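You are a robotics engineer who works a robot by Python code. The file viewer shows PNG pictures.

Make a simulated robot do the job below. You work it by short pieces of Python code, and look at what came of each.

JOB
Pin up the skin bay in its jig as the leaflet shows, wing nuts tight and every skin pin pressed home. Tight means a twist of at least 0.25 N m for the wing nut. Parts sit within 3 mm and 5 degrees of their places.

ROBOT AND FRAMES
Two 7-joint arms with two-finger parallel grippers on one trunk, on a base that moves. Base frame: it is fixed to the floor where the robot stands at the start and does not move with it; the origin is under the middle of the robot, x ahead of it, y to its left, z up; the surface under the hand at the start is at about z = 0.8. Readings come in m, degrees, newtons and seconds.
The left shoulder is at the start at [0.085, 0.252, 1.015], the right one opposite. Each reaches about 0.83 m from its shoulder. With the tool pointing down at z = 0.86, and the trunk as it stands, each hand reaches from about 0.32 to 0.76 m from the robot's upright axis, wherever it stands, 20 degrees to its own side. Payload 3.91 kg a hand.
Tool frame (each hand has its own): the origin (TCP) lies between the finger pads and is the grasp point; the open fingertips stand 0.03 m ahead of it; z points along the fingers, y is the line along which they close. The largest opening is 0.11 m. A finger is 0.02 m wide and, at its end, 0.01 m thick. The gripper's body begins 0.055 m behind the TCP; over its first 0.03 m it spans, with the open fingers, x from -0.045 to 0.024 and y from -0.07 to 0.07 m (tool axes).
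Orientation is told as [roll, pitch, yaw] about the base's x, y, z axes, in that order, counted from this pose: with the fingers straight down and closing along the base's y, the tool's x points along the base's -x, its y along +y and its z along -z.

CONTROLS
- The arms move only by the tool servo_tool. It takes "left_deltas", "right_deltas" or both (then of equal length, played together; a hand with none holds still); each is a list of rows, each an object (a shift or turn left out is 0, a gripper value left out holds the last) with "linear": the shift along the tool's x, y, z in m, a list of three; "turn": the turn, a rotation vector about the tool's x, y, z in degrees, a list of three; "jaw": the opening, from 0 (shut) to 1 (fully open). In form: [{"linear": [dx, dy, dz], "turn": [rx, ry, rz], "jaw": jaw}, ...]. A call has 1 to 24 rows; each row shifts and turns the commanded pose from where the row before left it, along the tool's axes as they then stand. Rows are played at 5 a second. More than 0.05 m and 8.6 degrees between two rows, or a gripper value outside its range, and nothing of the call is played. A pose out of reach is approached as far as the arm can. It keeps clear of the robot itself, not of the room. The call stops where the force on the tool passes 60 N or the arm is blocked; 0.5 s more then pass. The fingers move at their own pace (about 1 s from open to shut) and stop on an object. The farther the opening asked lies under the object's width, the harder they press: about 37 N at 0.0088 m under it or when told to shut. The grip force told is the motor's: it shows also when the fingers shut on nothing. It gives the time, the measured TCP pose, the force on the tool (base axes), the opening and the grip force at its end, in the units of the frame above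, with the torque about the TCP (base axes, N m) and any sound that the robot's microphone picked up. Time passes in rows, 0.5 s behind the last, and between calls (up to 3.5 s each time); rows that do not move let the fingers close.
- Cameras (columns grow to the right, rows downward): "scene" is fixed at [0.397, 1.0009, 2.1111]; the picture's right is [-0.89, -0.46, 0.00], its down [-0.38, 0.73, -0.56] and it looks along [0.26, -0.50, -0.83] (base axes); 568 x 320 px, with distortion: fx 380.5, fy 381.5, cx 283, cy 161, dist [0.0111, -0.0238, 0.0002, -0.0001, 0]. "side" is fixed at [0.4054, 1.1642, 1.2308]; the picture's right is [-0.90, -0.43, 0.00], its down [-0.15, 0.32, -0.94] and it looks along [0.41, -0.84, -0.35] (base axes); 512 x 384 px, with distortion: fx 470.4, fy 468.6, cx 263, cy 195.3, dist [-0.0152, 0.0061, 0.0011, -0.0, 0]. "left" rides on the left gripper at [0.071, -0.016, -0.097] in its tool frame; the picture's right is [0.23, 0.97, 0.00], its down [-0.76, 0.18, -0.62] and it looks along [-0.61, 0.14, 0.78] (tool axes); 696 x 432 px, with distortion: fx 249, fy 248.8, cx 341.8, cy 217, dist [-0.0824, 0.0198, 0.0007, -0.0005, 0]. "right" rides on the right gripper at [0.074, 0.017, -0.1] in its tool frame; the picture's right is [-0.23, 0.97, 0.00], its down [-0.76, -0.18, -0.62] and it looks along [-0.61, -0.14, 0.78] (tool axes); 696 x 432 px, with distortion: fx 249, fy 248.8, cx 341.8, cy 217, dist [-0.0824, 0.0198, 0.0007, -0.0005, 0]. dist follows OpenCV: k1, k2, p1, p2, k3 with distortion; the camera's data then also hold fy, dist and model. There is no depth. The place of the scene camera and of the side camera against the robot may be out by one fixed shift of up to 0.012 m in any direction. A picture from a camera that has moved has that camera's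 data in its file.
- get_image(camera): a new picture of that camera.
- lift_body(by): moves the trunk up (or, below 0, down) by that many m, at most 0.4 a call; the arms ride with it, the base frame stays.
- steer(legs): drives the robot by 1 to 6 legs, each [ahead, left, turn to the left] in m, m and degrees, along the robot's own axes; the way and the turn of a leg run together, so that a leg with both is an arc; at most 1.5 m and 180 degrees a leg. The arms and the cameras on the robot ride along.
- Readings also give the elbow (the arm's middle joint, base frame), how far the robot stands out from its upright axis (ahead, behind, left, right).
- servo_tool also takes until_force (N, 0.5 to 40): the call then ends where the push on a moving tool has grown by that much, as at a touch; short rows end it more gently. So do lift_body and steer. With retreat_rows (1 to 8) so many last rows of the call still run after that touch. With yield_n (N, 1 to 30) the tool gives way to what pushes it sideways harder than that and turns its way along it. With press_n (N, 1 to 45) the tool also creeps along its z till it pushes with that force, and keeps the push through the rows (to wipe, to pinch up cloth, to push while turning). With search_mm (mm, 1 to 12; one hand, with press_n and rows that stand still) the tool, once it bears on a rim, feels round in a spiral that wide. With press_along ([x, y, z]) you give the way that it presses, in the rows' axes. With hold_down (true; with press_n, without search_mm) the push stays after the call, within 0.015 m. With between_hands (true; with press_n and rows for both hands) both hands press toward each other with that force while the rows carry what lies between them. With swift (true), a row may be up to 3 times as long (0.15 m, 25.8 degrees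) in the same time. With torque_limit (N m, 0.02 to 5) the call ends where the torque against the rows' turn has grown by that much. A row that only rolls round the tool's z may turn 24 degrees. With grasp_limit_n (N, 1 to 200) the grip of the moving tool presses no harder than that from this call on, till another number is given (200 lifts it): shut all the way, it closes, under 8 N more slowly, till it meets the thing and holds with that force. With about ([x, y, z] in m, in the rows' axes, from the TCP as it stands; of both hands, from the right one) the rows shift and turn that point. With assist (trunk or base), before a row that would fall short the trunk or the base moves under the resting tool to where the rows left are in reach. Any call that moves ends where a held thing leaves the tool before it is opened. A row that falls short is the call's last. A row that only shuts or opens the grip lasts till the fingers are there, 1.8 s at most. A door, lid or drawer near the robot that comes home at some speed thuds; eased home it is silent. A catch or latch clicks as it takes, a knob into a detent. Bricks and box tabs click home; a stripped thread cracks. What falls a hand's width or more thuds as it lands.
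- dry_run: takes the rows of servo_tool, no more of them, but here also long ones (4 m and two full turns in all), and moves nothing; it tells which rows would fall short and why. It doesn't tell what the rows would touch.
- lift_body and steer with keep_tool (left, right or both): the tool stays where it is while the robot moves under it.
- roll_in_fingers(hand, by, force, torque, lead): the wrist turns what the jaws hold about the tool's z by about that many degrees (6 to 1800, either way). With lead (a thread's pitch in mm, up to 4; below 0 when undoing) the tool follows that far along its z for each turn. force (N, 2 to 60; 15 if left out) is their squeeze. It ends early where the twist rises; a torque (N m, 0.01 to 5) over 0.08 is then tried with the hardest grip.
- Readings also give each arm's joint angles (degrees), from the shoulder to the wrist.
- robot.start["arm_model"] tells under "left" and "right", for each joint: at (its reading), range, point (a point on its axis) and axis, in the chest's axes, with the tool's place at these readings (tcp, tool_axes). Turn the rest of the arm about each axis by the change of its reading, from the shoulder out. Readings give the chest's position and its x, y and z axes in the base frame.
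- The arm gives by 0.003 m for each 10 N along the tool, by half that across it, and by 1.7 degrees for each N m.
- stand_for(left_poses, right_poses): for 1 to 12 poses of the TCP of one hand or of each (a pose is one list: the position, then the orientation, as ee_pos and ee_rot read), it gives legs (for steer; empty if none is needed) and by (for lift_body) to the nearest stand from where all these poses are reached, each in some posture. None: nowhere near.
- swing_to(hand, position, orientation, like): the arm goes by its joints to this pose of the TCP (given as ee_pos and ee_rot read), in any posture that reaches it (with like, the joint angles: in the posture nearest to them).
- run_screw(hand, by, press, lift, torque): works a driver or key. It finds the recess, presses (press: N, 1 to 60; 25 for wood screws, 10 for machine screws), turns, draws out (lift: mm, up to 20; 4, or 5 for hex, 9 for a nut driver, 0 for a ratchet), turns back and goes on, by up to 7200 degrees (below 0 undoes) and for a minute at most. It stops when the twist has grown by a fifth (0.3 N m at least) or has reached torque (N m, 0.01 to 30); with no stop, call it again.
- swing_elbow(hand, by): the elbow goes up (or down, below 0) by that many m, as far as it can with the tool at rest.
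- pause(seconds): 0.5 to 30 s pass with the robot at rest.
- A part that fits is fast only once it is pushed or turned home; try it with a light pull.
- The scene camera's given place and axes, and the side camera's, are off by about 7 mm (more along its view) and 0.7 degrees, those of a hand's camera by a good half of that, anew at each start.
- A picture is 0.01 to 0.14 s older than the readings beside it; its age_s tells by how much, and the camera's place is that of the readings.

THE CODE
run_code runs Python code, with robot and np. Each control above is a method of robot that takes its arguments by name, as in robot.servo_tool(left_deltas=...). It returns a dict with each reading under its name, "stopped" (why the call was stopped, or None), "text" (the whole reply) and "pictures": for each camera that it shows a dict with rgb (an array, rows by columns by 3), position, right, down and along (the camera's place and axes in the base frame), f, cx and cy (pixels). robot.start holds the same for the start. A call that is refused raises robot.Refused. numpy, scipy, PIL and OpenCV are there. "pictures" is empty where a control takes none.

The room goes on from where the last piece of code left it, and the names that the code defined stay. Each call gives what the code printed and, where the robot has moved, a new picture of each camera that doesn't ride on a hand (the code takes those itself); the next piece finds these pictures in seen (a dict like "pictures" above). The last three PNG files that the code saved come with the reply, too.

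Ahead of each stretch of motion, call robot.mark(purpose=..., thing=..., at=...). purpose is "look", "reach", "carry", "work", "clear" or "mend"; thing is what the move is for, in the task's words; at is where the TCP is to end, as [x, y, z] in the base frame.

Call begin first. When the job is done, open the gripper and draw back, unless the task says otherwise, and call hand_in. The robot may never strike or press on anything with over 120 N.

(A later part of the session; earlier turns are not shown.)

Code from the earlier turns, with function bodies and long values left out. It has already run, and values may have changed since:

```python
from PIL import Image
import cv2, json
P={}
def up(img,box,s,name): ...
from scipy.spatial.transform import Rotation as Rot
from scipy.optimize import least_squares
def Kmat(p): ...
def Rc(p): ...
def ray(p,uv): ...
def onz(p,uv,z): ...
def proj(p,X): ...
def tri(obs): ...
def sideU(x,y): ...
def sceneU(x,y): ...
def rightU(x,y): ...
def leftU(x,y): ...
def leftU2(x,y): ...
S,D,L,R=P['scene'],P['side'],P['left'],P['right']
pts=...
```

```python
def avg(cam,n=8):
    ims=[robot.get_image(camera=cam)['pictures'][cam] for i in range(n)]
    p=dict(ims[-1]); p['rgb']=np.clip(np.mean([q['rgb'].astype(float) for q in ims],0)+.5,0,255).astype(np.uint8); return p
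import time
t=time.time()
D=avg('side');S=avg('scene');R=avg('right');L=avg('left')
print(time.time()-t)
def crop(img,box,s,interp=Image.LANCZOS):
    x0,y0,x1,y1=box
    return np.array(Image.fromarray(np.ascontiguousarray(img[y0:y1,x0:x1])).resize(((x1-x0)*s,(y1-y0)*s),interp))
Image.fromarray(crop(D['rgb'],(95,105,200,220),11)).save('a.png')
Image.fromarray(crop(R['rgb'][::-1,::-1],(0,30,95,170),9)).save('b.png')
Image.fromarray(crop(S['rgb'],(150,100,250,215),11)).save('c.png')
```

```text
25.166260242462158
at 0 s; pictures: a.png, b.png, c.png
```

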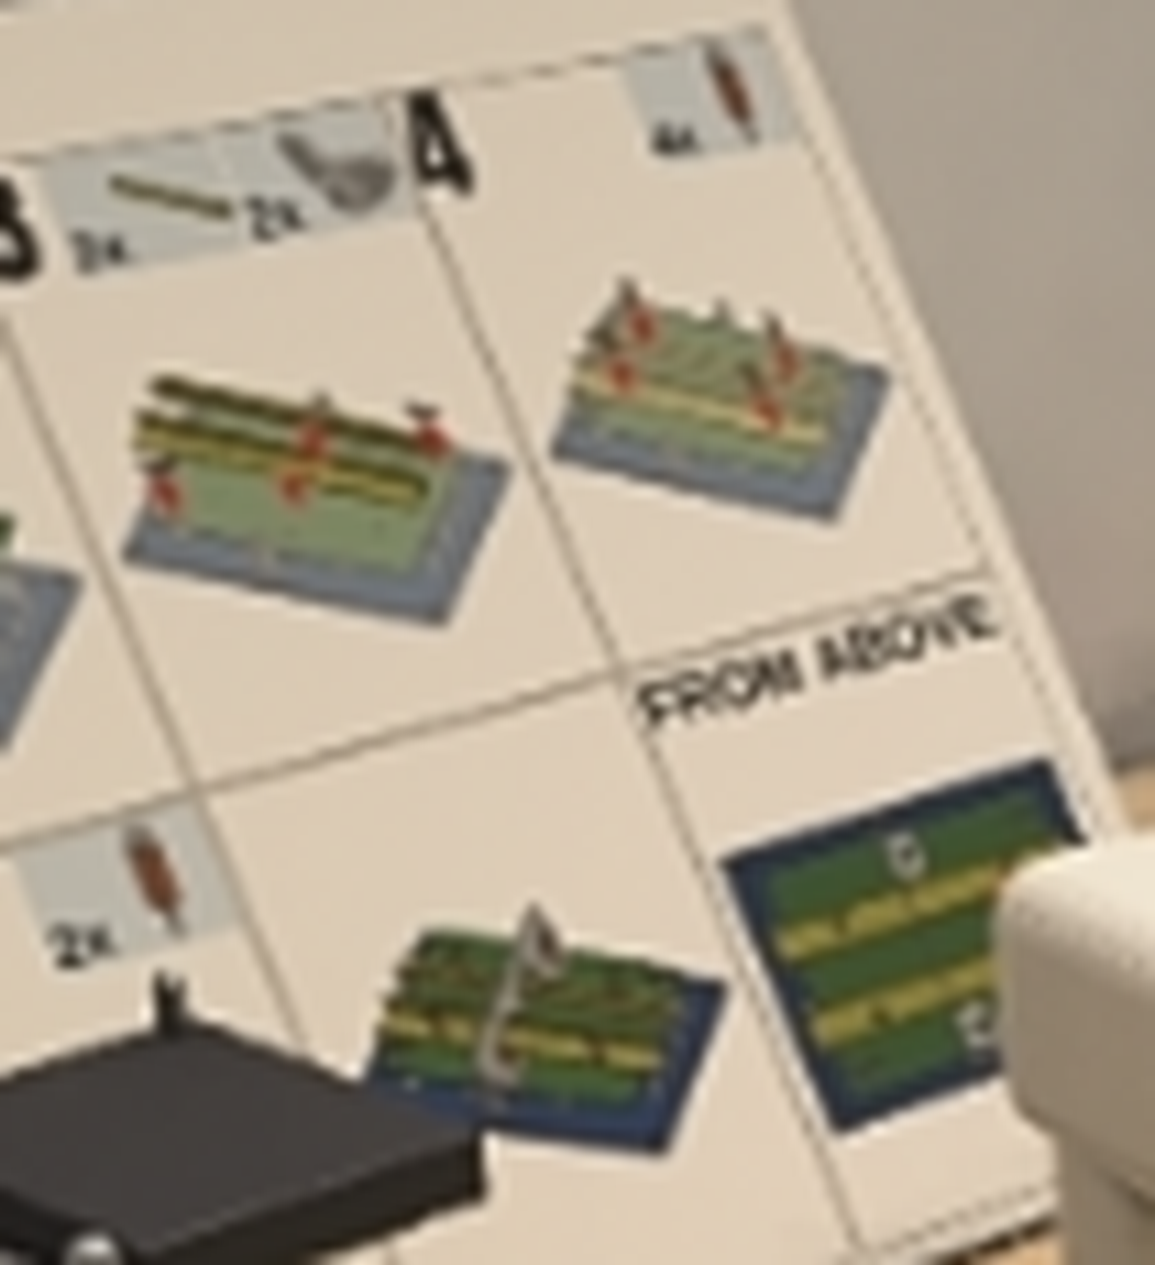

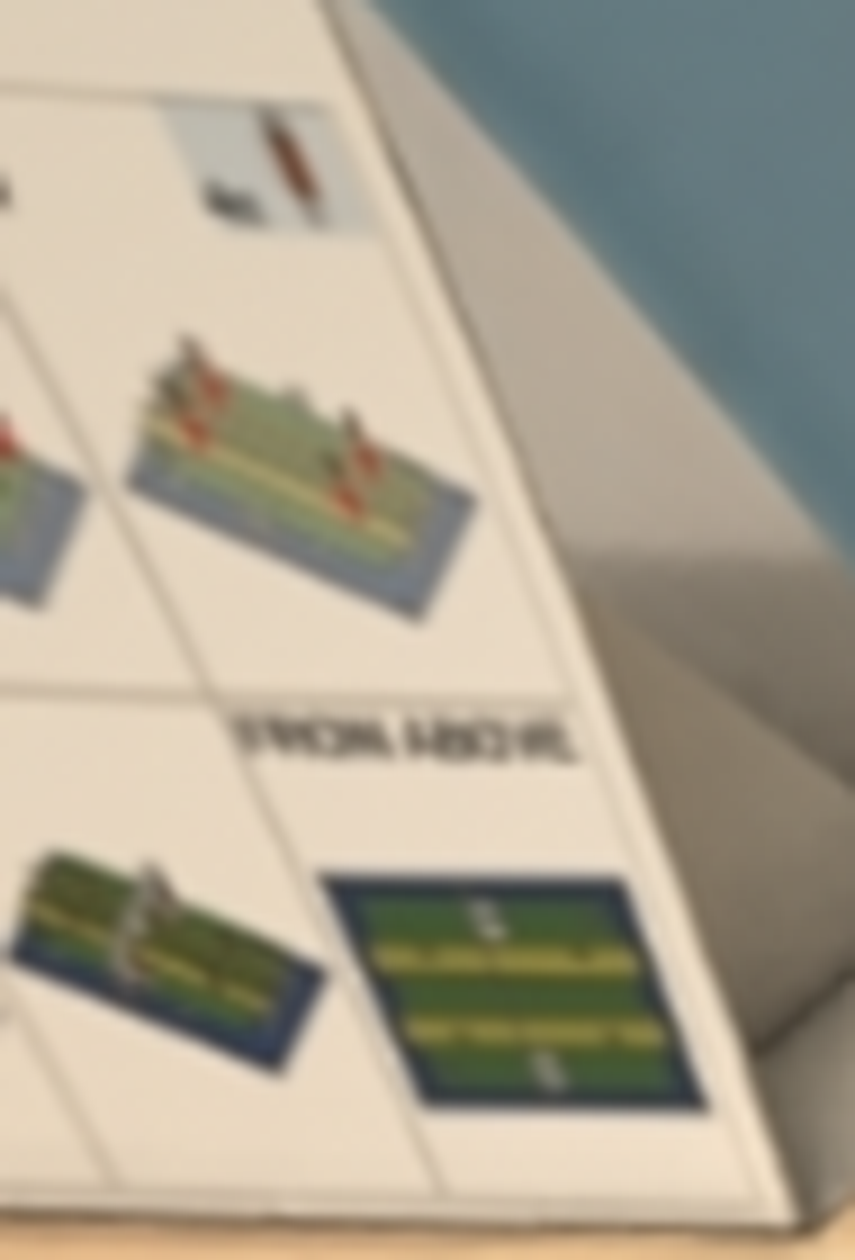

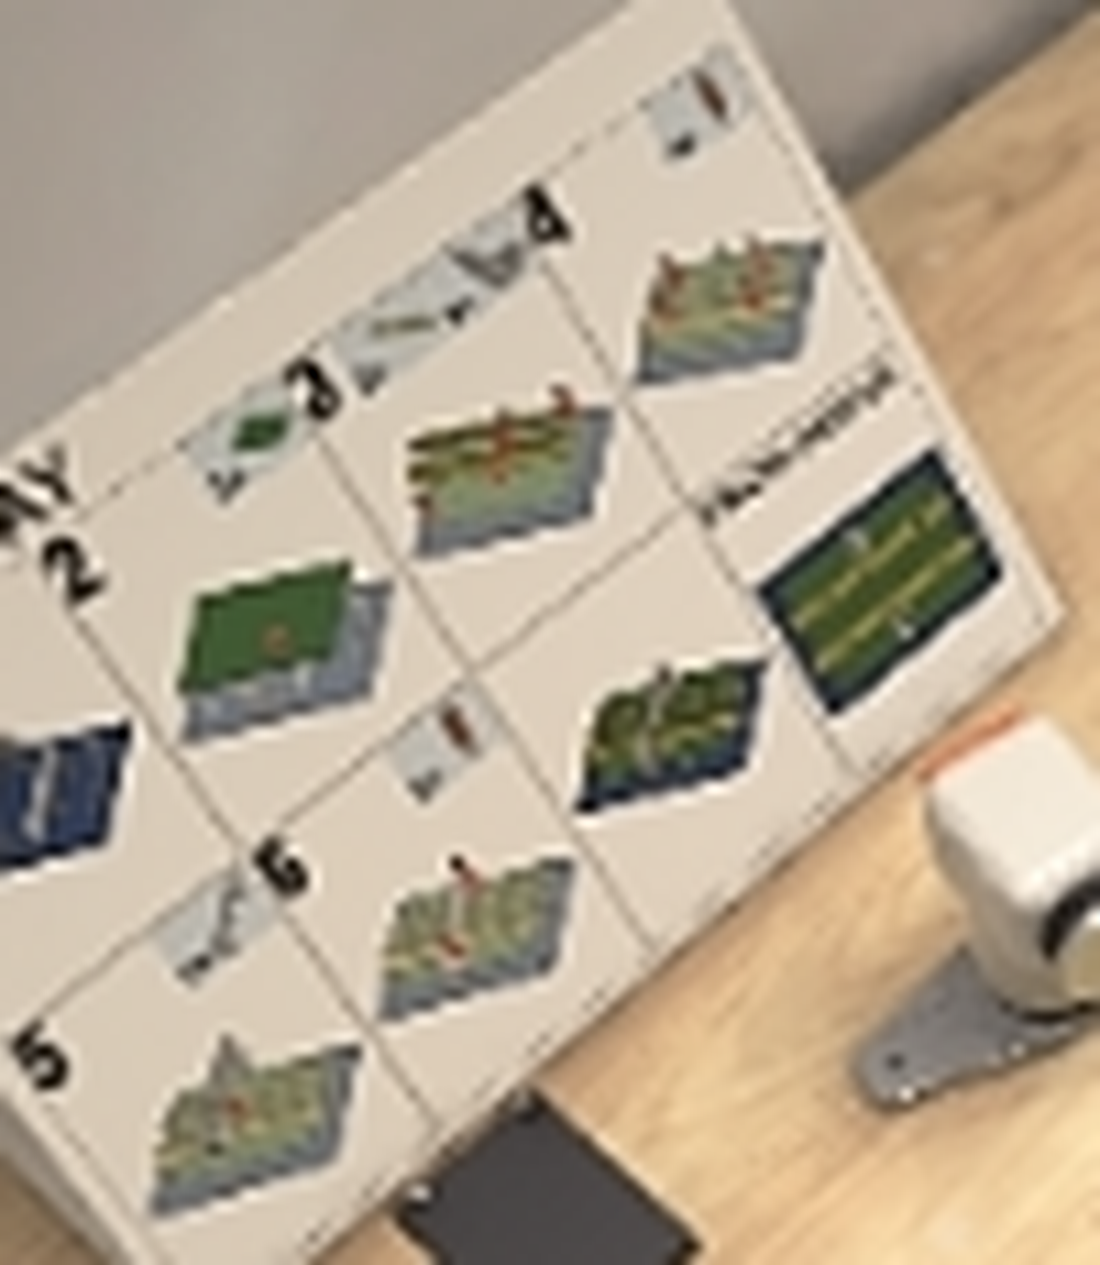

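```python
from PIL import ImageDraw
def tiles(items,r=10,s=12,cols=6,name='a.png'):
    # items: (label,p,uv)
    W=(2*r+1)*s; rows=(len(items)+cols-1)//cols
    im=Image.new('RGB',(cols*(W+4),rows*(W+4)))
    for i,(lab,p,uv) in enumerate(items):
        M=np.array([[1/s,0,uv[0]-(W/2-.5)/s],[0,1/s,uv[1]-(W/2-.5)/s]])
        t=cv2.warpAffine(p['rgb'],M,(W,W),flags=cv2.INTER_CUBIC|cv2.WARP_INVERSE_MAP)
        t=Image.fromarray(t);d=ImageDraw.Draw(t)
        c=W/2-.5
        for a,b in [((c-14,c),(c-4,c)),((c+4,c),(c+14,c)),((c,c-14),(c,c-4)),((c,c+4),(c,c+14))]: d.line([a,b],fill=(255,0,255))
        d.text((2,2),lab,fill=(255,0,0))
        im.paste(t,((i%cols)*(W+4),(i//cols)*(W+4)))
    im.save(name)
def blob(p,uv,r=4,sign=-1,it=3,ch=None):
    g=p['rgb'].astype(float); g=g.mean(2) if ch is None else g@np.array(ch,float)
    u,v=uv
    for _ in range(it):
        s=4;W=int(2*r*s)+1
        M=np.array([[1/s,0,u-r],[0,1/s,v-r]])
        t=cv2.warpAffine(g,M,(W,W),flags=cv2.INTER_CUBIC|cv2.WARP_INVERSE_MAP)*sign
        yy,xx=np.mgrid[0:W,0:W]/s-r; rr=np.hypot(xx,yy)
        bg=np.median(t[(rr>r*.75)&(rr<=r)]); pk=t[rr<r*.6].max()
        w=np.clip(t-bg-0.35*(pk-bg),0,None)*(rr<r*.85)
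        if w.sum()<=0: break
        u+=(w*xx).sum()/w.sum(); v+=(w*yy).sum()/w.sum()
    return (float(u),float(v))
V={'S':S,'D':D,'L0':L,'R0':R}
V['S']['cam']='scene';V['D']['cam']='side';V['L0']['cam']='left';V['R0']['cam']='right'
OBS={}
def add(n,v,uv,w=1.): OBS[(n,v)]=(tuple(map(float,uv)),w)
raw={
'bNL':{'S':sceneU(505,588),'D':sideU(500,467),'L0':leftU(857,367)},
'bFL':{'S':sceneU(420,526),'D':sideU(335,421),'L0':leftU(959,239),'R0':rightU(157,638)},
'bNM':{'S':sceneU(620,541),'D':sideU(692,427),'L0':leftU(1005,530),'R0':rightU(120,834)},
'bFM':{'S':sceneU(462,429),'D':sideU(391,347),'L0':leftU(1173,259),'R0':rightU(331,596)},
'bNR':{'S':sceneU(656,442),'D':sideU(721,352),'L0':leftU(1275,560),'R0':rightU(339,775)},
'bFR':{'S':sceneU(572,386),'D':sideU(566,314),'L0':leftU(1344,394),'R0':rightU(428,645)},
'k0NL':{'D':sideU(1058,317),'L0':leftU2(537,1122),'R0':rightU(642,989)},
'k0sNL':{'D':sideU(1011,287),'L0':leftU2(687,1020),'R0':rightU(739,907)},
'k0sFL':{'L0':leftU2(684,701)},
'k0sFM':{'D':sideU(872,208),'L0':leftU2(1044,737),'R0':rightU(971,694)},
'k0sNM':{'D':sideU(1143,259),'R0':rightU(927,1006)},
'k0sNR':{'R0':rightU(1147,929)},
'k0sFR':{'R0':rightU(1144,761)},
'k0FR':{'R0':rightU(1202,700)},
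}
items=[]
for n,d in raw.items():
    for v,uv in d.items():
        if n[0]=='k': uv=blob(V[v],uv,r=4 if v!='D' else 3)
        elif v in('L0',): uv=blob(V[v],uv,r=3.2)
        add(n,v,uv); items.append((n+' '+v,V[v],uv))
tiles(items,r=9,s=11,cols=7)
Image.fromarray(crop(R['rgb'][::-1,::-1],(0,160,240,340),6)).save('b.png')
Image.fromarray(crop(R['rgb'][::-1,::-1],(220,160,470,250),6)).save('c.png')
```

```text
at 0 s; pictures: a.png, b.png, c.png
```

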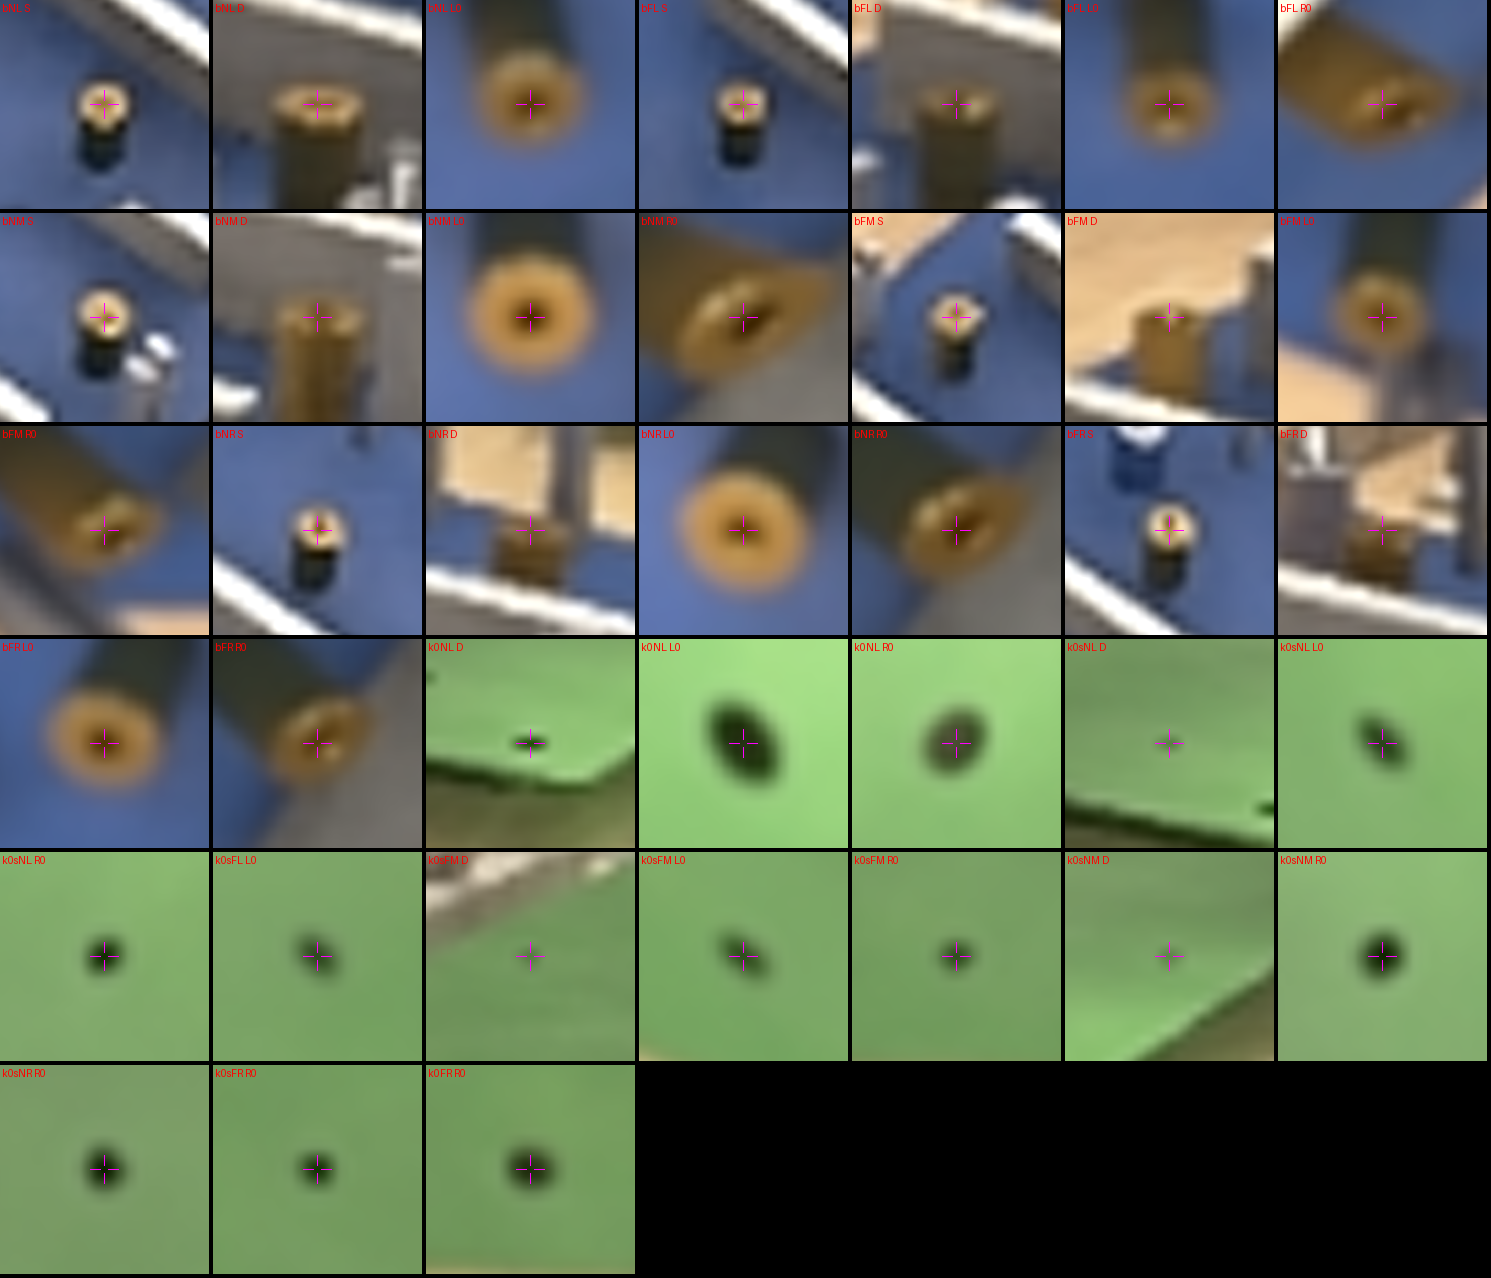

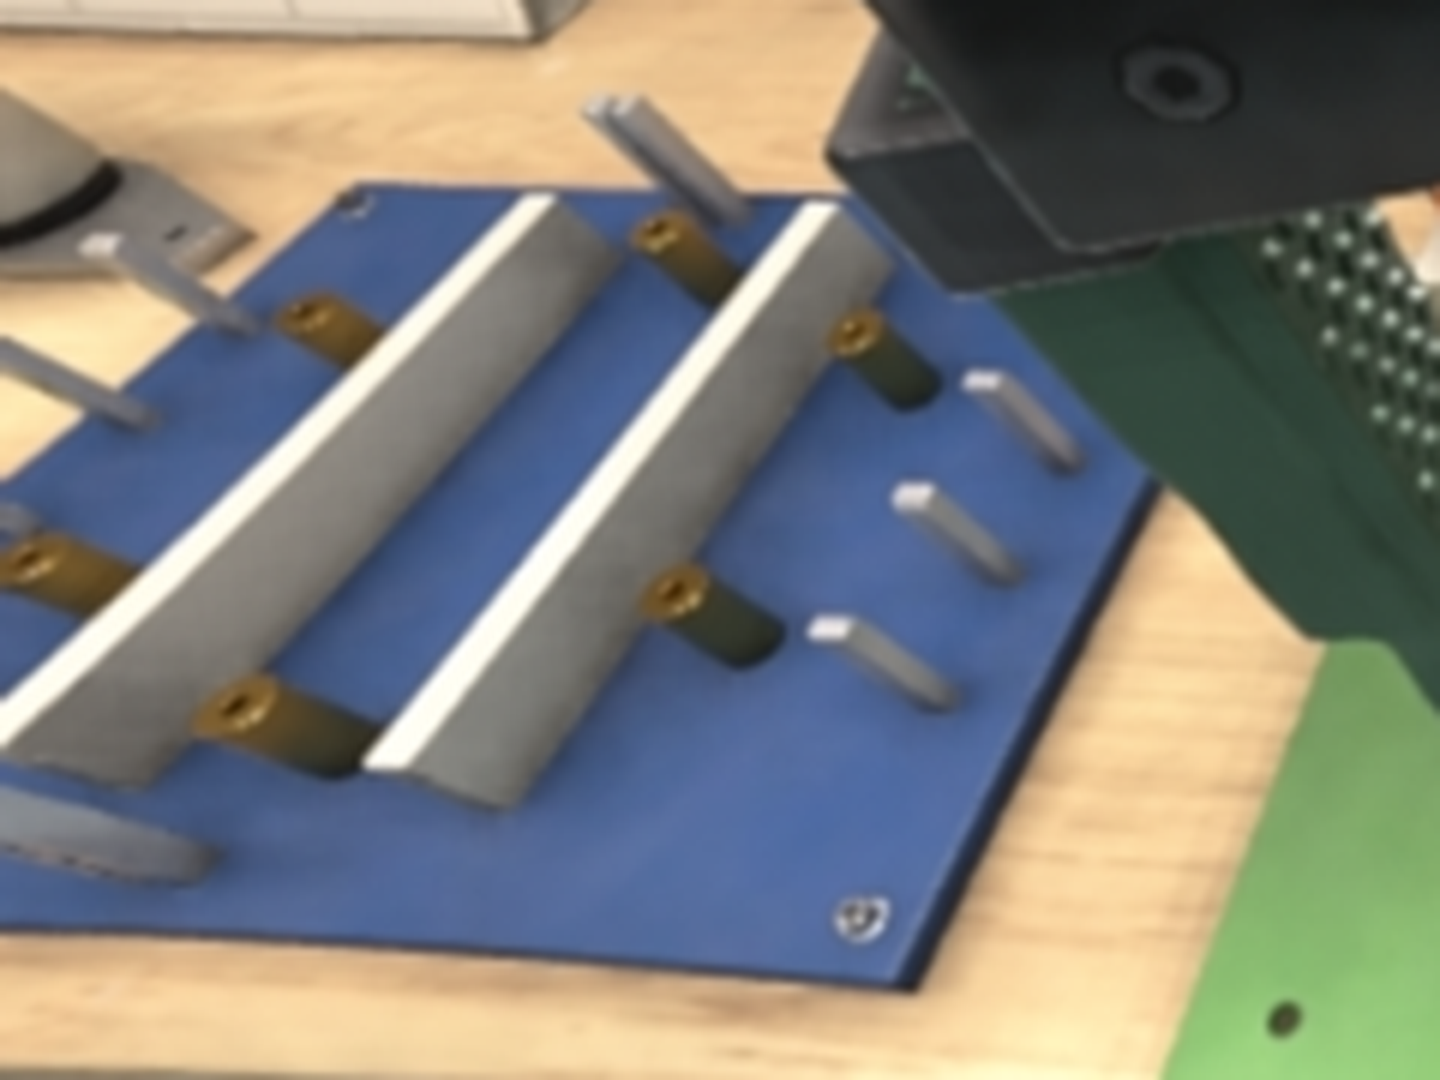

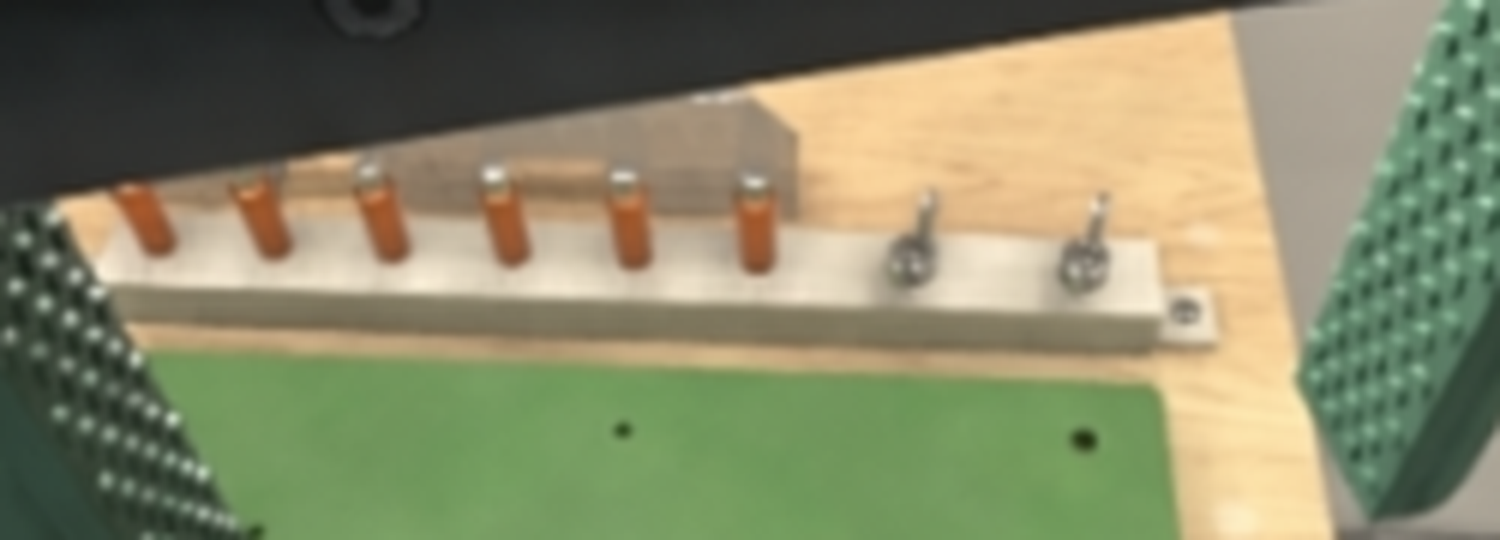

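```python
def rU(x,y,x0,y0,s): return (695-(x0+(x+.5)/s-.5),431-(y0+(y+.5)/s-.5))
add('bNL','R0',rU(27,562,0,160,6),.5)
add('k0sFL','R0',rU(256,533,220,160,6),.3)
more={
'cNR':{'S':sceneU(800,455),'D':sideU(958,402),'L0':leftU(1418,906),'R0':rU(897,982,0,160,6)},
'cNL':{'S':sceneU(511,748),'D':sideU(552,668),'L0':leftU(597,461)},
'cFL':{'S':sceneU(266,560),'D':sideU(65,499),'L0':leftU(905,134),'R0':rU(352,183,0,160,6)},
'cFR':{'S':sceneU(562,298)},
'scNR':{'S':sceneU(781,455),'D':sideU(922,394),'L0':leftU(1394,853),'R0':rU(860,917,0,160,6)},
'scNL':{'S':sceneU(509,726),'D':sideU(541,631),'L0':leftU(633,449)},
'scFL':{'S':sceneU(290,558),'D':sideU(106,487),'L0':leftU(909,150),'R0':rU(352,204,0,160,6)},
'pR1':{'S':sceneU(720,393),'D':sideU(815,290),'L0':leftU(1450,655),'R0':rU(831,628,0,160,6)},
'pR2':{'S':sceneU(683,369),'D':sideU(742,281),'L0':leftU(1475,564),'R0':rU(913,495,0,160,6)},
'pR3':{'S':sceneU(645,345),'D':sideU(677,268),'R0':rU(982,379,0,160,6)},
'pR4':{'S':sceneU(609,321),'D':sideU(611,258)},
'pL1':{'S':sceneU(462,642),'D':sideU(438,490),'L0':leftU(712,312)},
'pL2':{'S':sceneU(423,612),'D':sideU(362,468),'L0':leftU(767,256)},
'pL3':{'S':sceneU(385,585),'D':sideU(288,447),'L0':leftU(818,206)},
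'pL4':{'S':sceneU(349,557),'D':sideU(217,428),'L0':leftU(861,160),'R0':rU(98,243,0,160,6)},
'fNL':{'S':sceneU(636,564),'D':sideU(733,402),'L0':leftU(902,534)},
'fNR':{'S':sceneU(645,555),'L0':leftU(930,547)},
'fFL':{'L0':leftU(1159,164),'R0':rU(598,108,0,160,6),'D':sideU(311,298)},
'fFR':{'L0':leftU(1180,170),'R0':rU(626,108,0,160,6),'D':sideU(324,293)},
'stL':{'S':sceneU(517,641),'D':sideU(540,487),'L0':leftU(736,392)},
'stR':{'S':sceneU(561,329),'D':sideU(535,264)},
'hNL':{'S':sceneU(161,1083),'L0':leftU(185,200)},
'hNR':{'S':sceneU(359,893),'L0':leftU(382,327)},
'hFL':{'S':sceneU(130,922),'L0':leftU(392,135)},
'pin3':{'D':sideU(708,162),'L0':leftU2(798,382),'R0':rU(368,170,220,160,6)},
'pin4':{'D':sideU(739,151),'L0':leftU2(932,432),'R0':rU(494,175,220,160,6)},
'pin5':{'D':sideU(769,140),'L0':leftU2(1082,488),'R0':rU(624,178,220,160,6)},
'pin6':{'D':sideU(798,128),'L0':leftU2(1250,548),'R0':rU(754,182,220,160,6)},
'pin1':{'D':sideU(642,190),'L0':leftU2(546,288)},
'pin2':{'D':sideU(676,177),'L0':leftU2(668,333)},
}
for n,d in more.items():
    for v,uv in d.items(): add(n,v,uv,.5)
add('hNL','D',blob(D,(191,338.5),3),.7)
for k in [('hNL','L0'),('hNR','L0'),('hFL','L0')]: OBS[k]=(blob(V[k[1]],OBS[k][0],3),1.)
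CAMS=['scene','side','left','right']
def corr(p,c):
    q=dict(p);R0=Rc(p)
    R1=R0@Rot.from_rotvec(c[3:6]).as_matrix()
    q['position']=np.array(p['position'])+R0@c[:3]
    q['right'],q['down'],q['along']=R1[:,0],R1[:,1],R1[:,2]
    return q
CAL={c:np.zeros(6) for c in CAMS}
def C(p): 
    if isinstance(p,str): p=V[p]
    return corr(p,CAL[p['cam']])
SIG={'scene':(0.012,np.radians(.6)),'side':(0.010,np.radians(.6)),'left':(0.003,np.radians(.35)),'right':(0.003,np.radians(.35))}
PTS={}
LEVEL=[['bNL','bFL','bNM','bFM','bNR','bFR'],['k0NL','k0sNL','k0sFL','k0sFM','k0sNM','k0sNR','k0sFR','k0FR'],['cNR','cNL','cFL','cFR'],['scNR','scNL','scFL'],['pR1','pR2','pR3','pR4','pL1','pL2','pL3','pL4'],['fNL','fNR','fFL','fFR'],['stL','stR'],['hNL','hNR','hFL'],['pin1','pin2','pin3','pin4','pin5','pin6']]
SAME=[(['bNL','bFL','bNM','bFM','bNR','bFR'],['k0sNL','k0sFL','k0sNM','k0sFM','k0sNR','k0sFR'])]
EXTRA=[]
def BA(verbose=True):
    names=sorted({n for n,v in OBS})
    for n in names:
        if n not in PTS:
            o=[(C(v),OBS[(m,v)][0]) for m,v in OBS if m==n]
            PTS[n]=tri(o)[0] if len(o)>1 else onz(o[0][0],o[0][1],0.815)
    idx={n:i for i,n in enumerate(names)}
    views=sorted({v for n,v in OBS})
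    byv={v:[(idx[n],)+OBS[(n,w)] for n,w in OBS if w==v] for v in views}
    byv={v:(np.array([a[0] for a in l]),np.array([a[1] for a in l]),np.array([a[2] for a in l])) for v,l in byv.items()}
    def f(x):
        cal={c:x[6*i:6*i+6] for i,c in enumerate(CAMS)};X=x[24:].reshape(-1,3);r=[]
        for v in views:
            i,uv,w=byv[v]; r.append(((proj(corr(V[v],cal[V[v]['cam']]),X[i])-uv)*w[:,None]/0.3).ravel())
        for c in CAMS: r.append(cal[c][:3]/SIG[c][0]); r.append(cal[c][3:]/SIG[c][1])
        for g in LEVEL:
            z=np.array([X[idx[n],2] for n in g if n in idx]); 
            if len(z)>1: r.append((z-z.mean())/0.0002)
        for a,b in SAME:
            r.append(np.array([(np.linalg.norm(X[idx[a[i]],:2]-X[idx[a[j]],:2])-np.linalg.norm(X[idx[b[i]],:2]-X[idx[b[j]],:2]))/0.0004 for i in range(len(a)) for j in range(i)]))
        for e in EXTRA: r.append(np.atleast_1d(e(lambda n:X[idx[n]],cal)))
        return np.concatenate(r)
    x0=np.concatenate([CAL[c] for c in CAMS]+[PTS[n] for n in names])
    s=least_squares(f,x0,loss='soft_l1',f_scale=2.,x_scale=1e-3)
    cov=np.linalg.pinv(s.jac.T@s.jac); sd=np.sqrt(np.diag(cov))
    for i,c in enumerate(CAMS):
        CAL[c]=s.x[6*i:6*i+6].copy()
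        print(c,(CAL[c][:3]*1000).round(1),np.degrees(CAL[c][3:]).round(2),'sd',(sd[6*i:6*i+3]*1000).round(1),np.degrees(sd[6*i+3:6*i+6]).round(2))
    for n in names:
        PTS[n]=s.x[24+3*idx[n]:27+3*idx[n]].copy()
        if verbose: print(n,PTS[n],(sd[24+3*idx[n]:27+3*idx[n]]*1000).round(1),{v:round(float(np.linalg.norm(proj(C(v),PTS[n])[0]-OBS[(m,v)][0])),1) for m,v in OBS if m==n})
    print('cost',s.cost)
BA()
```

```text
scene [-14.1  -0.2 -16.4] [ 0.43 -0.62  0.41] sd [9.4 8.5 9.1] [0.3  0.33 0.24]
side [-7.3 -6.7  7.6] [-0.27  0.37  0.55] sd [5.8 4.3 7. ] [0.13 0.2  0.14]
left [-0.7 -3.6 -6. ] [-0.3   0.02 -0.15] sd [2.4 2.6 3.2] [0.19 0.16 0.16]
right [2.4 0.8 4.8] [-0.28  0.27  0.11] sd [2.9 2.5 3.2] [0.17 0.15 0.17]
bFL [0.7933 0.2002 0.8347] [3.9 3.  3.8] {'S': 0.1, 'D': 0.1, 'L0': 0.3, 'R0': 0.7}
bFM [0.8055 0.0932 0.8349] [3.9 2.7 3.8] {'S': 0.1, 'D': 0.2, 'L0': 0.3, 'R0': 0.3}
bFR [0.7403 0.0072 0.835 ] [3.6 2.5 3.8] {'S': 0.1, 'D': 0.4, 'L0': 0.1, 'R0': 0.5}
bNL [0.7045 0.2254 0.835 ] [3.5 2.9 3.8] {'S': 0.3, 'D': 0.2, 'L0': 0.2, 'R0': 0.6}
bNM [0.6392 0.1396 0.8348] [3.3 2.6 3.8] {'S': 0.1, 'D': 0.1, 'L0': 0.2, 'R0': 0.2}
bNR [0.6511 0.0318 0.8349] [3.2 2.4 3.8] {'S': 0.1, 'D': 0.1, 'L0': 0.3, 'R0': 0.2}
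cFL [0.9026 0.2683 0.8022] [4.6 3.5 3.9] {'S': 0.0, 'D': 0.4, 'L0': 0.7, 'R0': 1.0}
cFR [ 0.7987 -0.1094  0.8021] [4.9 4.8 3.9] {'S': 0.0}
cNL [0.6453 0.3382 0.8021] [3.5 3.4 3.9] {'S': 0.2, 'D': 0.7, 'L0': 0.4}
cNR [ 0.5417 -0.0352  0.8021] [3.  2.4 3.9] {'S': 0.2, 'D': 0.2, 'L0': 0.6, 'R0': 0.8}
fFL [0.8432 0.1091 0.8617] [4.1 2.9 3.7] {'L0': 0.1, 'R0': 0.1, 'D': 0.2}
fFR [0.8406 0.0985 0.8617] [4.1 2.9 3.7] {'L0': 0.2, 'R0': 0.2, 'D': 0.2}
fNL [0.6149 0.1732 0.8617] [3.2 2.8 3.7] {'S': 0.1, 'D': 0.3, 'L0': 0.2}
fNR [0.6123 0.1617 0.8617] [3.3 2.7 3.7] {'S': 0.2, 'L0': 0.1}
hFL [0.8392 0.5942 0.7952] [4.7 4.8 4.1] {'S': 0.1, 'L0': 0.0}
hNL [0.7565 0.6892 0.7952] [4.4 5.1 4.1] {'S': 0.1, 'L0': 0.2, 'D': 0.4}
hNR [0.6974 0.4985 0.7952] [3.9 4.1 4.1] {'S': 0.4, 'L0': 0.1}
k0FR [ 0.6034 -0.4548  0.8198] [3.5 3.6 3.8] {'R0': 0.0}
k0NL [ 0.5057 -0.1461  0.8198] [2.9 2.4 3.8] {'D': 0.3, 'L0': 0.2, 'R0': 0.3}
k0sFL [ 0.6257 -0.2164  0.8198] [3.2 2.7 3.8] {'L0': 0.2, 'R0': 0.2}
k0sFM [ 0.6377 -0.3235  0.8198] [3.3 3.1 3.8] {'D': 0.2, 'L0': 0.1, 'R0': 0.1}
k0sFR [ 0.5722 -0.4094  0.8198] [3.3 3.3 3.8] {'R0': 0.1}
k0sNL [ 0.5369 -0.1911  0.8198] [3.  2.5 3.8] {'D': 0.3, 'L0': 0.1, 'R0': 0.1}
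k0sNM [ 0.4714 -0.2768  0.8198] [2.9 2.8 3.8] {'D': 0.2, 'R0': 0.1}
k0sNR [ 0.4832 -0.3846  0.8198] [3.  3.2 3.8] {'R0': 0.1}
pL1 [0.7092 0.2949 0.85  ] [3.7 3.3 3.7] {'S': 0.2, 'D': 0.3, 'L0': 0.3}
pL2 [0.748  0.2837 0.85  ] [3.8 3.3 3.7] {'S': 0.4, 'D': 0.1, 'L0': 0.2}
pL3 [0.7868 0.2726 0.85  ] [4.  3.3 3.7] {'S': 0.4, 'D': 0.4, 'L0': 0.5}
pL4 [0.8251 0.2637 0.85  ] [4.1 3.3 3.7] {'S': 0.3, 'D': 0.6, 'L0': 0.8, 'R0': 0.6}
pR1 [ 0.6183 -0.0306  0.8501] [3.2 2.4 3.7] {'S': 0.4, 'D': 1.4, 'L0': 0.1, 'R0': 0.3}
pR2 [ 0.6579 -0.0413  0.85  ] [3.3 2.5 3.7] {'S': 0.1, 'D': 0.2, 'L0': 0.1, 'R0': 0.1}
pR3 [ 0.6964 -0.0512  0.85  ] [3.5 2.6 3.7] {'S': 0.3, 'D': 0.3, 'R0': 0.1}
pR4 [ 0.7351 -0.0605  0.85  ] [3.9 4.2 3.7] {'S': 0.4, 'D': 0.7}
pin1 [ 0.7504 -0.1831  0.8535] [3.8 2.9 3.8] {'D': 0.2, 'L0': 0.0}
pin2 [ 0.74   -0.2215  0.8535] [3.8 3.  3.8] {'D': 0.2, 'L0': 0.1}
pin3 [ 0.7293 -0.2607  0.8535] [3.7 3.  3.8] {'D': 0.4, 'L0': 0.1, 'R0': 0.1}
pin4 [ 0.7185 -0.2988  0.8535] [3.7 3.1 3.8] {'D': 0.1, 'L0': 0.2, 'R0': 0.3}
pin5 [ 0.7075 -0.3378  0.8535] [3.7 3.3 3.8] {'D': 0.2, 'L0': 0.1, 'R0': 0.2}
pin6 [ 0.6967 -0.3765  0.8535] [3.7 3.4 3.8] {'D': 0.2, 'L0': 0.1, 'R0': 0.2}
scFL [0.8854 0.2579 0.8067] [4.5 3.4 3.9] {'S': 0.5, 'D': 0.2, 'L0': 0.2, 'R0': 0.3}
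scNL [0.6543 0.3218 0.8067] [3.5 3.4 3.9] {'S': 0.2, 'D': 0.6, 'L0': 0.2}
scNR [ 0.5578 -0.0251  0.8067] [3.  2.4 3.9] {'S': 0.6, 'D': 0.2, 'L0': 0.3, 'R0': 0.3}
stL [0.6725 0.2684 0.8462] [3.6 3.2 3.9] {'S': 0.8, 'D': 0.8, 'L0': 0.6}
stR [ 0.7714 -0.0384  0.8462] [4.1 4.4 3.9] {'S': 0.1, 'D': 0.1}
cost 39.8684154301647
at 0 s; pictures: none, as the robot has not moved
```

```python
def jigframe():
    global JC,JA,U_,V_
    JC=np.mean([PTS[n] for n in ['bNL','bFL','bNR','bFR']],0)
    d=(PTS['bNL']+PTS['bFL']-PTS['bNR']-PTS['bFR'])[:2]; d2=(PTS['bFM']-PTS['bNM'])[:2]
    JA=(np.arctan2(-d[0],d[1])*2+np.arctan2(d2[1],d2[0]))/3
    U_=np.array([np.cos(JA),np.sin(JA),0]);V_=np.array([-np.sin(JA),np.cos(JA),0])
jigframe()
def loc(X): X=np.array(X);return np.array([(X-JC)@U_,(X-JC)@V_,X[2]])
def glob(u,v,z): X=JC+u*U_+v*V_;X[2]=z;return X
print(JC,np.degrees(JA))
for n in PTS: print(n,loc(PTS[n]))
def ortho(p,ur,vr,z,res=0.0005,grid=0.02,name=None):
    us=np.arange(ur[1],ur[0],-res);vs=np.arange(vr[1],vr[0],-res)
    UU,VV=np.meshgrid(us,vs,indexing='ij')
    X=JC[None,:]+UU.reshape(-1,1)*U_+VV.reshape(-1,1)*V_;X[:,2]=z
    uv=proj(p,X).astype(np.float32).reshape(len(us),len(vs),2)
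    im=Image.fromarray(cv2.remap(p['rgb'],uv[...,0],uv[...,1],cv2.INTER_CUBIC));d=ImageDraw.Draw(im)
    if grid:
        for u in np.arange(np.ceil(ur[0]/grid),ur[1]/grid)*grid:
            y=(ur[1]-u)/res; d.text((0,y-5),f'{u:.3f}',fill=(255,0,0))
            for v in np.arange(np.ceil(vr[0]/grid),vr[1]/grid)*grid:
                x=(vr[1]-v)/res; d.line([(x-3,y),(x+3,y)],fill=(255,0,255)); d.line([(x,y-3),(x,y+3)],fill=(255,0,255))
        for v in np.arange(np.ceil(vr[0]/grid),vr[1]/grid)*grid:
            d.text(((vr[1]-v)/res-14,0),f'{v:.3f}',fill=(255,0,0))
    if name: im.save(name)
    return im
ortho(C('R0'),(-.2,.2),(-.66,-.18),0.8198,0.0004,name='a.png')
ortho(C('L0'),(-.2,.2),(-.24,.24),0.835,0.0004,name='b.png')
ortho(C('S'),(-.25,.45),(-.7,.7),0.794,0.001,0.05,name='c.png')
```

```text
[0.7223 0.1162 0.8349] -15.454886435664967
bFL [0.0461 0.1    0.8347]
bFM [0.0863 0.0001 0.8349]
bFR [ 0.0463 -0.1002  0.835 ]
bNL [-0.0463  0.1006  0.835 ]
bNM [-0.0864  0.0005  0.8348]
bNR [-0.0461 -0.1003  0.8349]
cFL [0.1333 0.1947 0.8022]
cFR [ 0.1337 -0.1971  0.8021]
cNL [-0.1334  0.1935  0.8021]
cNR [-0.1338 -0.194   0.8021]
fFL [0.1184 0.0255 0.8617]
fFR [0.1187 0.0145 0.8617]
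fNL [-0.1187  0.0264  0.8617]
fNR [-0.1181  0.0146  0.8617]
hFL [-0.0147  0.4919  0.7952]
hNL [-0.1197  0.5614  0.7952]
hNR [-0.126   0.3619  0.7952]
k0FR [ 0.0375 -0.582   0.8198]
k0NL [-0.1389 -0.3105  0.8198]
k0sFL [-0.0045 -0.3462  0.8198]
k0sFM [ 0.0356 -0.4463  0.8198]
k0sFR [-0.0046 -0.5466  0.8198]
k0sNL [-0.0968 -0.3456  0.8198]
k0sNM [-0.1371 -0.4456  0.8198]
k0sNR [-0.0971 -0.5464  0.8198]
pL1 [-0.0603  0.1688  0.85  ]
pL2 [-0.0199  0.1683  0.85  ]
pL3 [0.0205 0.168  0.85  ]
pL4 [0.0598 0.1696 0.85  ]
pR1 [-0.0611 -0.1692  0.8501]
pR2 [-0.0202 -0.1689  0.85  ]
pR3 [ 0.0196 -0.1682  0.85  ]
pR4 [ 0.0594 -0.1669  0.85  ]
pin1 [ 0.1068 -0.2809  0.8535]
pin2 [ 0.107  -0.3207  0.8535]
pin3 [ 0.1072 -0.3613  0.8535]
pin4 [ 0.1069 -0.4009  0.8535]
pin5 [ 0.1067 -0.4415  0.8535]
pin6 [ 0.1066 -0.4816  0.8535]
scFL [0.1194 0.1801 0.8067]
scNL [-0.1204  0.1801  0.8067]
scNR [-0.121  -0.1799  0.8067]
stL [-0.0886  0.1335  0.8462]
stR [ 0.0885 -0.1359  0.8462]
at 0 s; pictures: a.png, b.png, c.png
```

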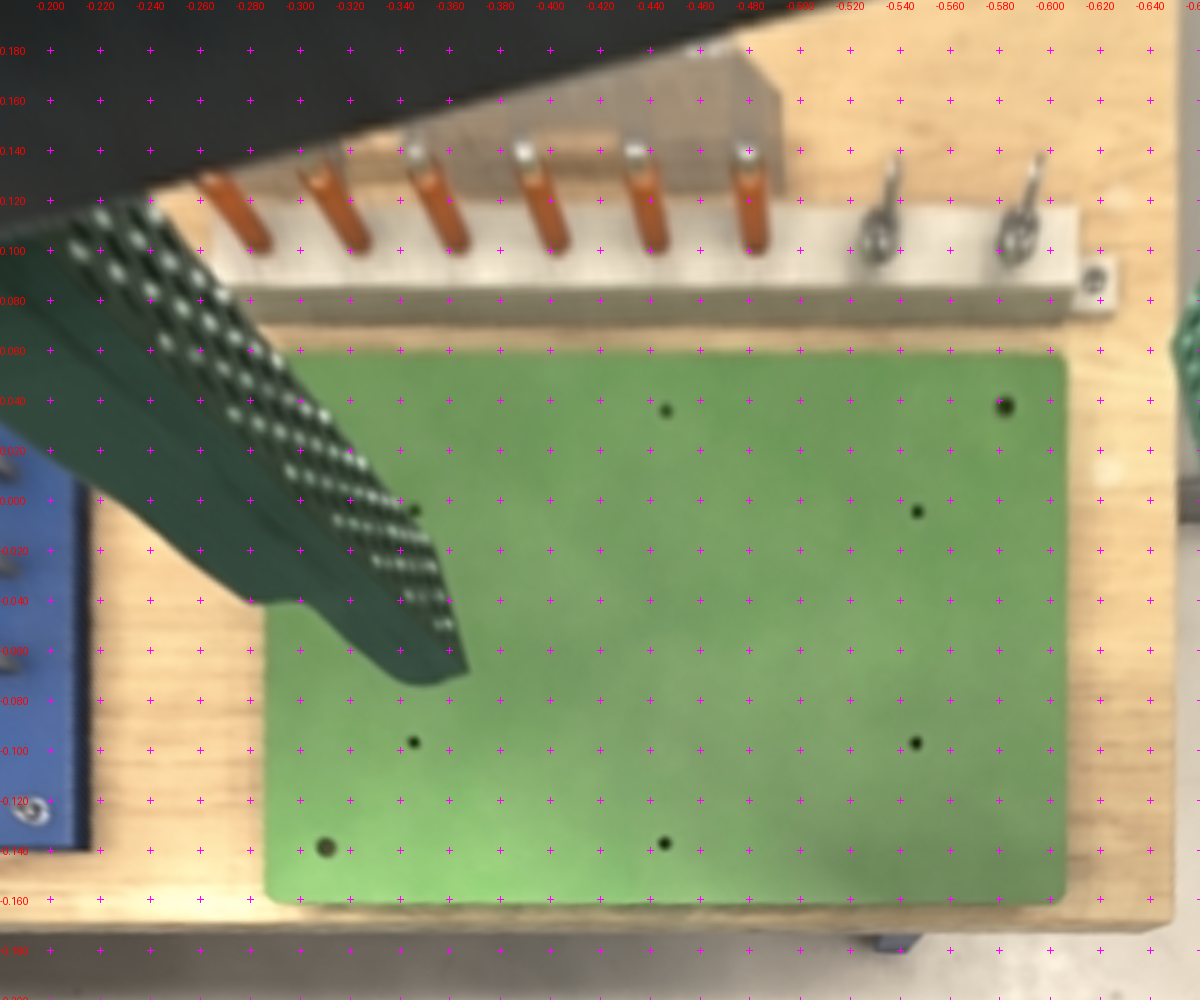

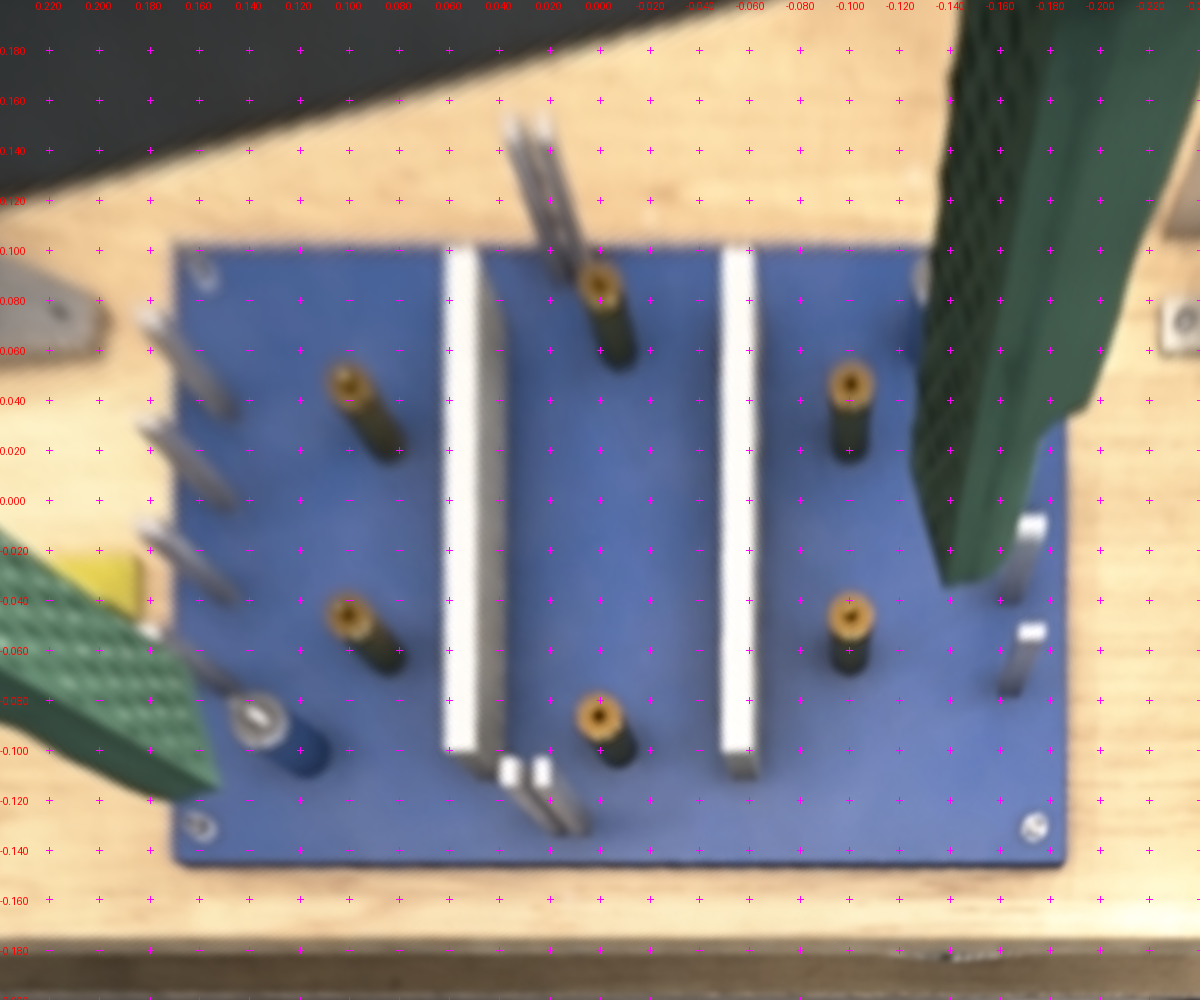

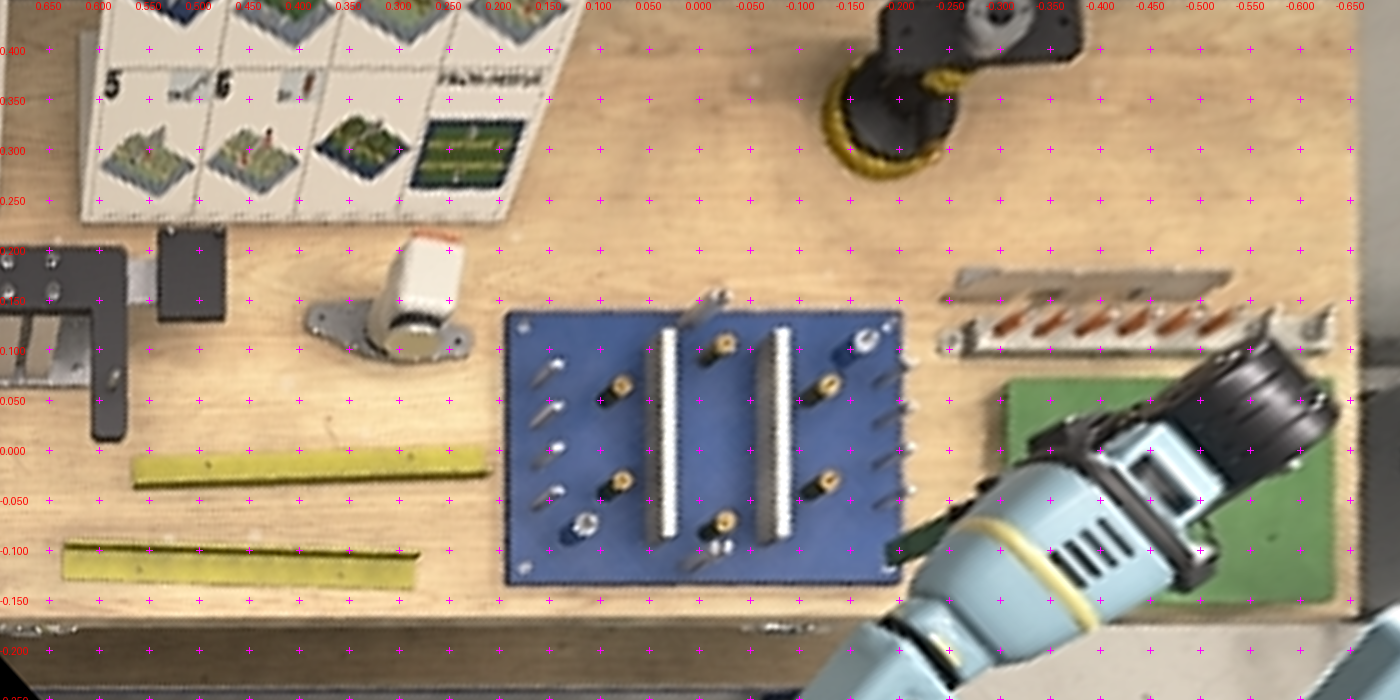

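```python
R0m=np.diag([-1.,1,-1])
def e2R(e): return Rot.from_euler('xyz',e,degrees=True).as_matrix()@R0m
def R2e(M): return Rot.from_matrix(M@R0m.T).as_euler('xyz',degrees=True)
ST=robot.get_image(camera='right')
print(ST.keys())
def pose(h,r=None):
    r=r or ST
    return np.array(r[h+'_ee_pos'],float),e2R(r[h+'_ee_rot'])
if 'right_ee_pos' not in ST: ST=robot.start
for v,h in (('L0','left'),('R0','right')): V[v]['tcp']=pose(h,robot.start)
def overlay(p,segs,box,s,name,flip=True,col=(255,0,255),pts=()):
    x0,y0,x1,y1=box
    img=p['rgb'][::-1,::-1] if flip else p['rgb']
    H,W=img.shape[:2]
    im=Image.fromarray(crop(img,box,s,Image.BICUBIC));d=ImageDraw.Draw(im)
    def T(X):
        uv=proj(p,X)
        if flip: uv=np.array([W-1,H-1])-uv
        return [tuple(a) for a in (uv-[x0,y0]+.5)*s-.5]
    for a,b in segs:
        d.line(T(np.linspace(a,b,12)),fill=col)
    for X in pts:
        x,y=T(X)[0]; d.line([(x-5,y),(x+5,y)],fill=col); d.line([(x,y-5),(x,y+5)],fill=col)
    if name: im.save(name)
    return im
def boxsegs(lo,hi):
    import itertools
    c=[np.array(x) for x in itertools.product(*zip(lo,hi))]
    return [(a,b) for i,a in enumerate(c) for b in c[:i] if (a!=b).sum()==1]
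def fingers(tcp,gap):
    t,M=tcp;sg=boxsegs((-.01,gap/2,-.045),(.01,gap/2+.01,.03))+boxsegs((-.01,-gap/2-.01,-.045),(.01,-gap/2,.03))
    return [(t+M@a,t+M@b) for a,b in sg]
def bodyseg(tcp):
    t,M=tcp;return [(t+M@a,t+M@b) for a,b in boxsegs((-.045,-.07,-.085),(.024,.07,-.055))]
overlay(C('R0'),fingers(V['R0']['tcp'],.11)+bodyseg(V['R0']['tcp']),(110,60,610,310),3,'a.png')
overlay(V['R0'],fingers(V['R0']['tcp'],.11)+bodyseg(V['R0']['tcp']),(110,60,610,310),3,'b.png')
overlay(C('L0'),fingers(V['L0']['tcp'],.11)+bodyseg(V['L0']['tcp']),(110,60,610,310),3,'c.png')
```

```text
dict_keys(['stopped', 'text', 'taken', 'pictures'])
at 0 s; pictures: a.png, b.png, c.png
```

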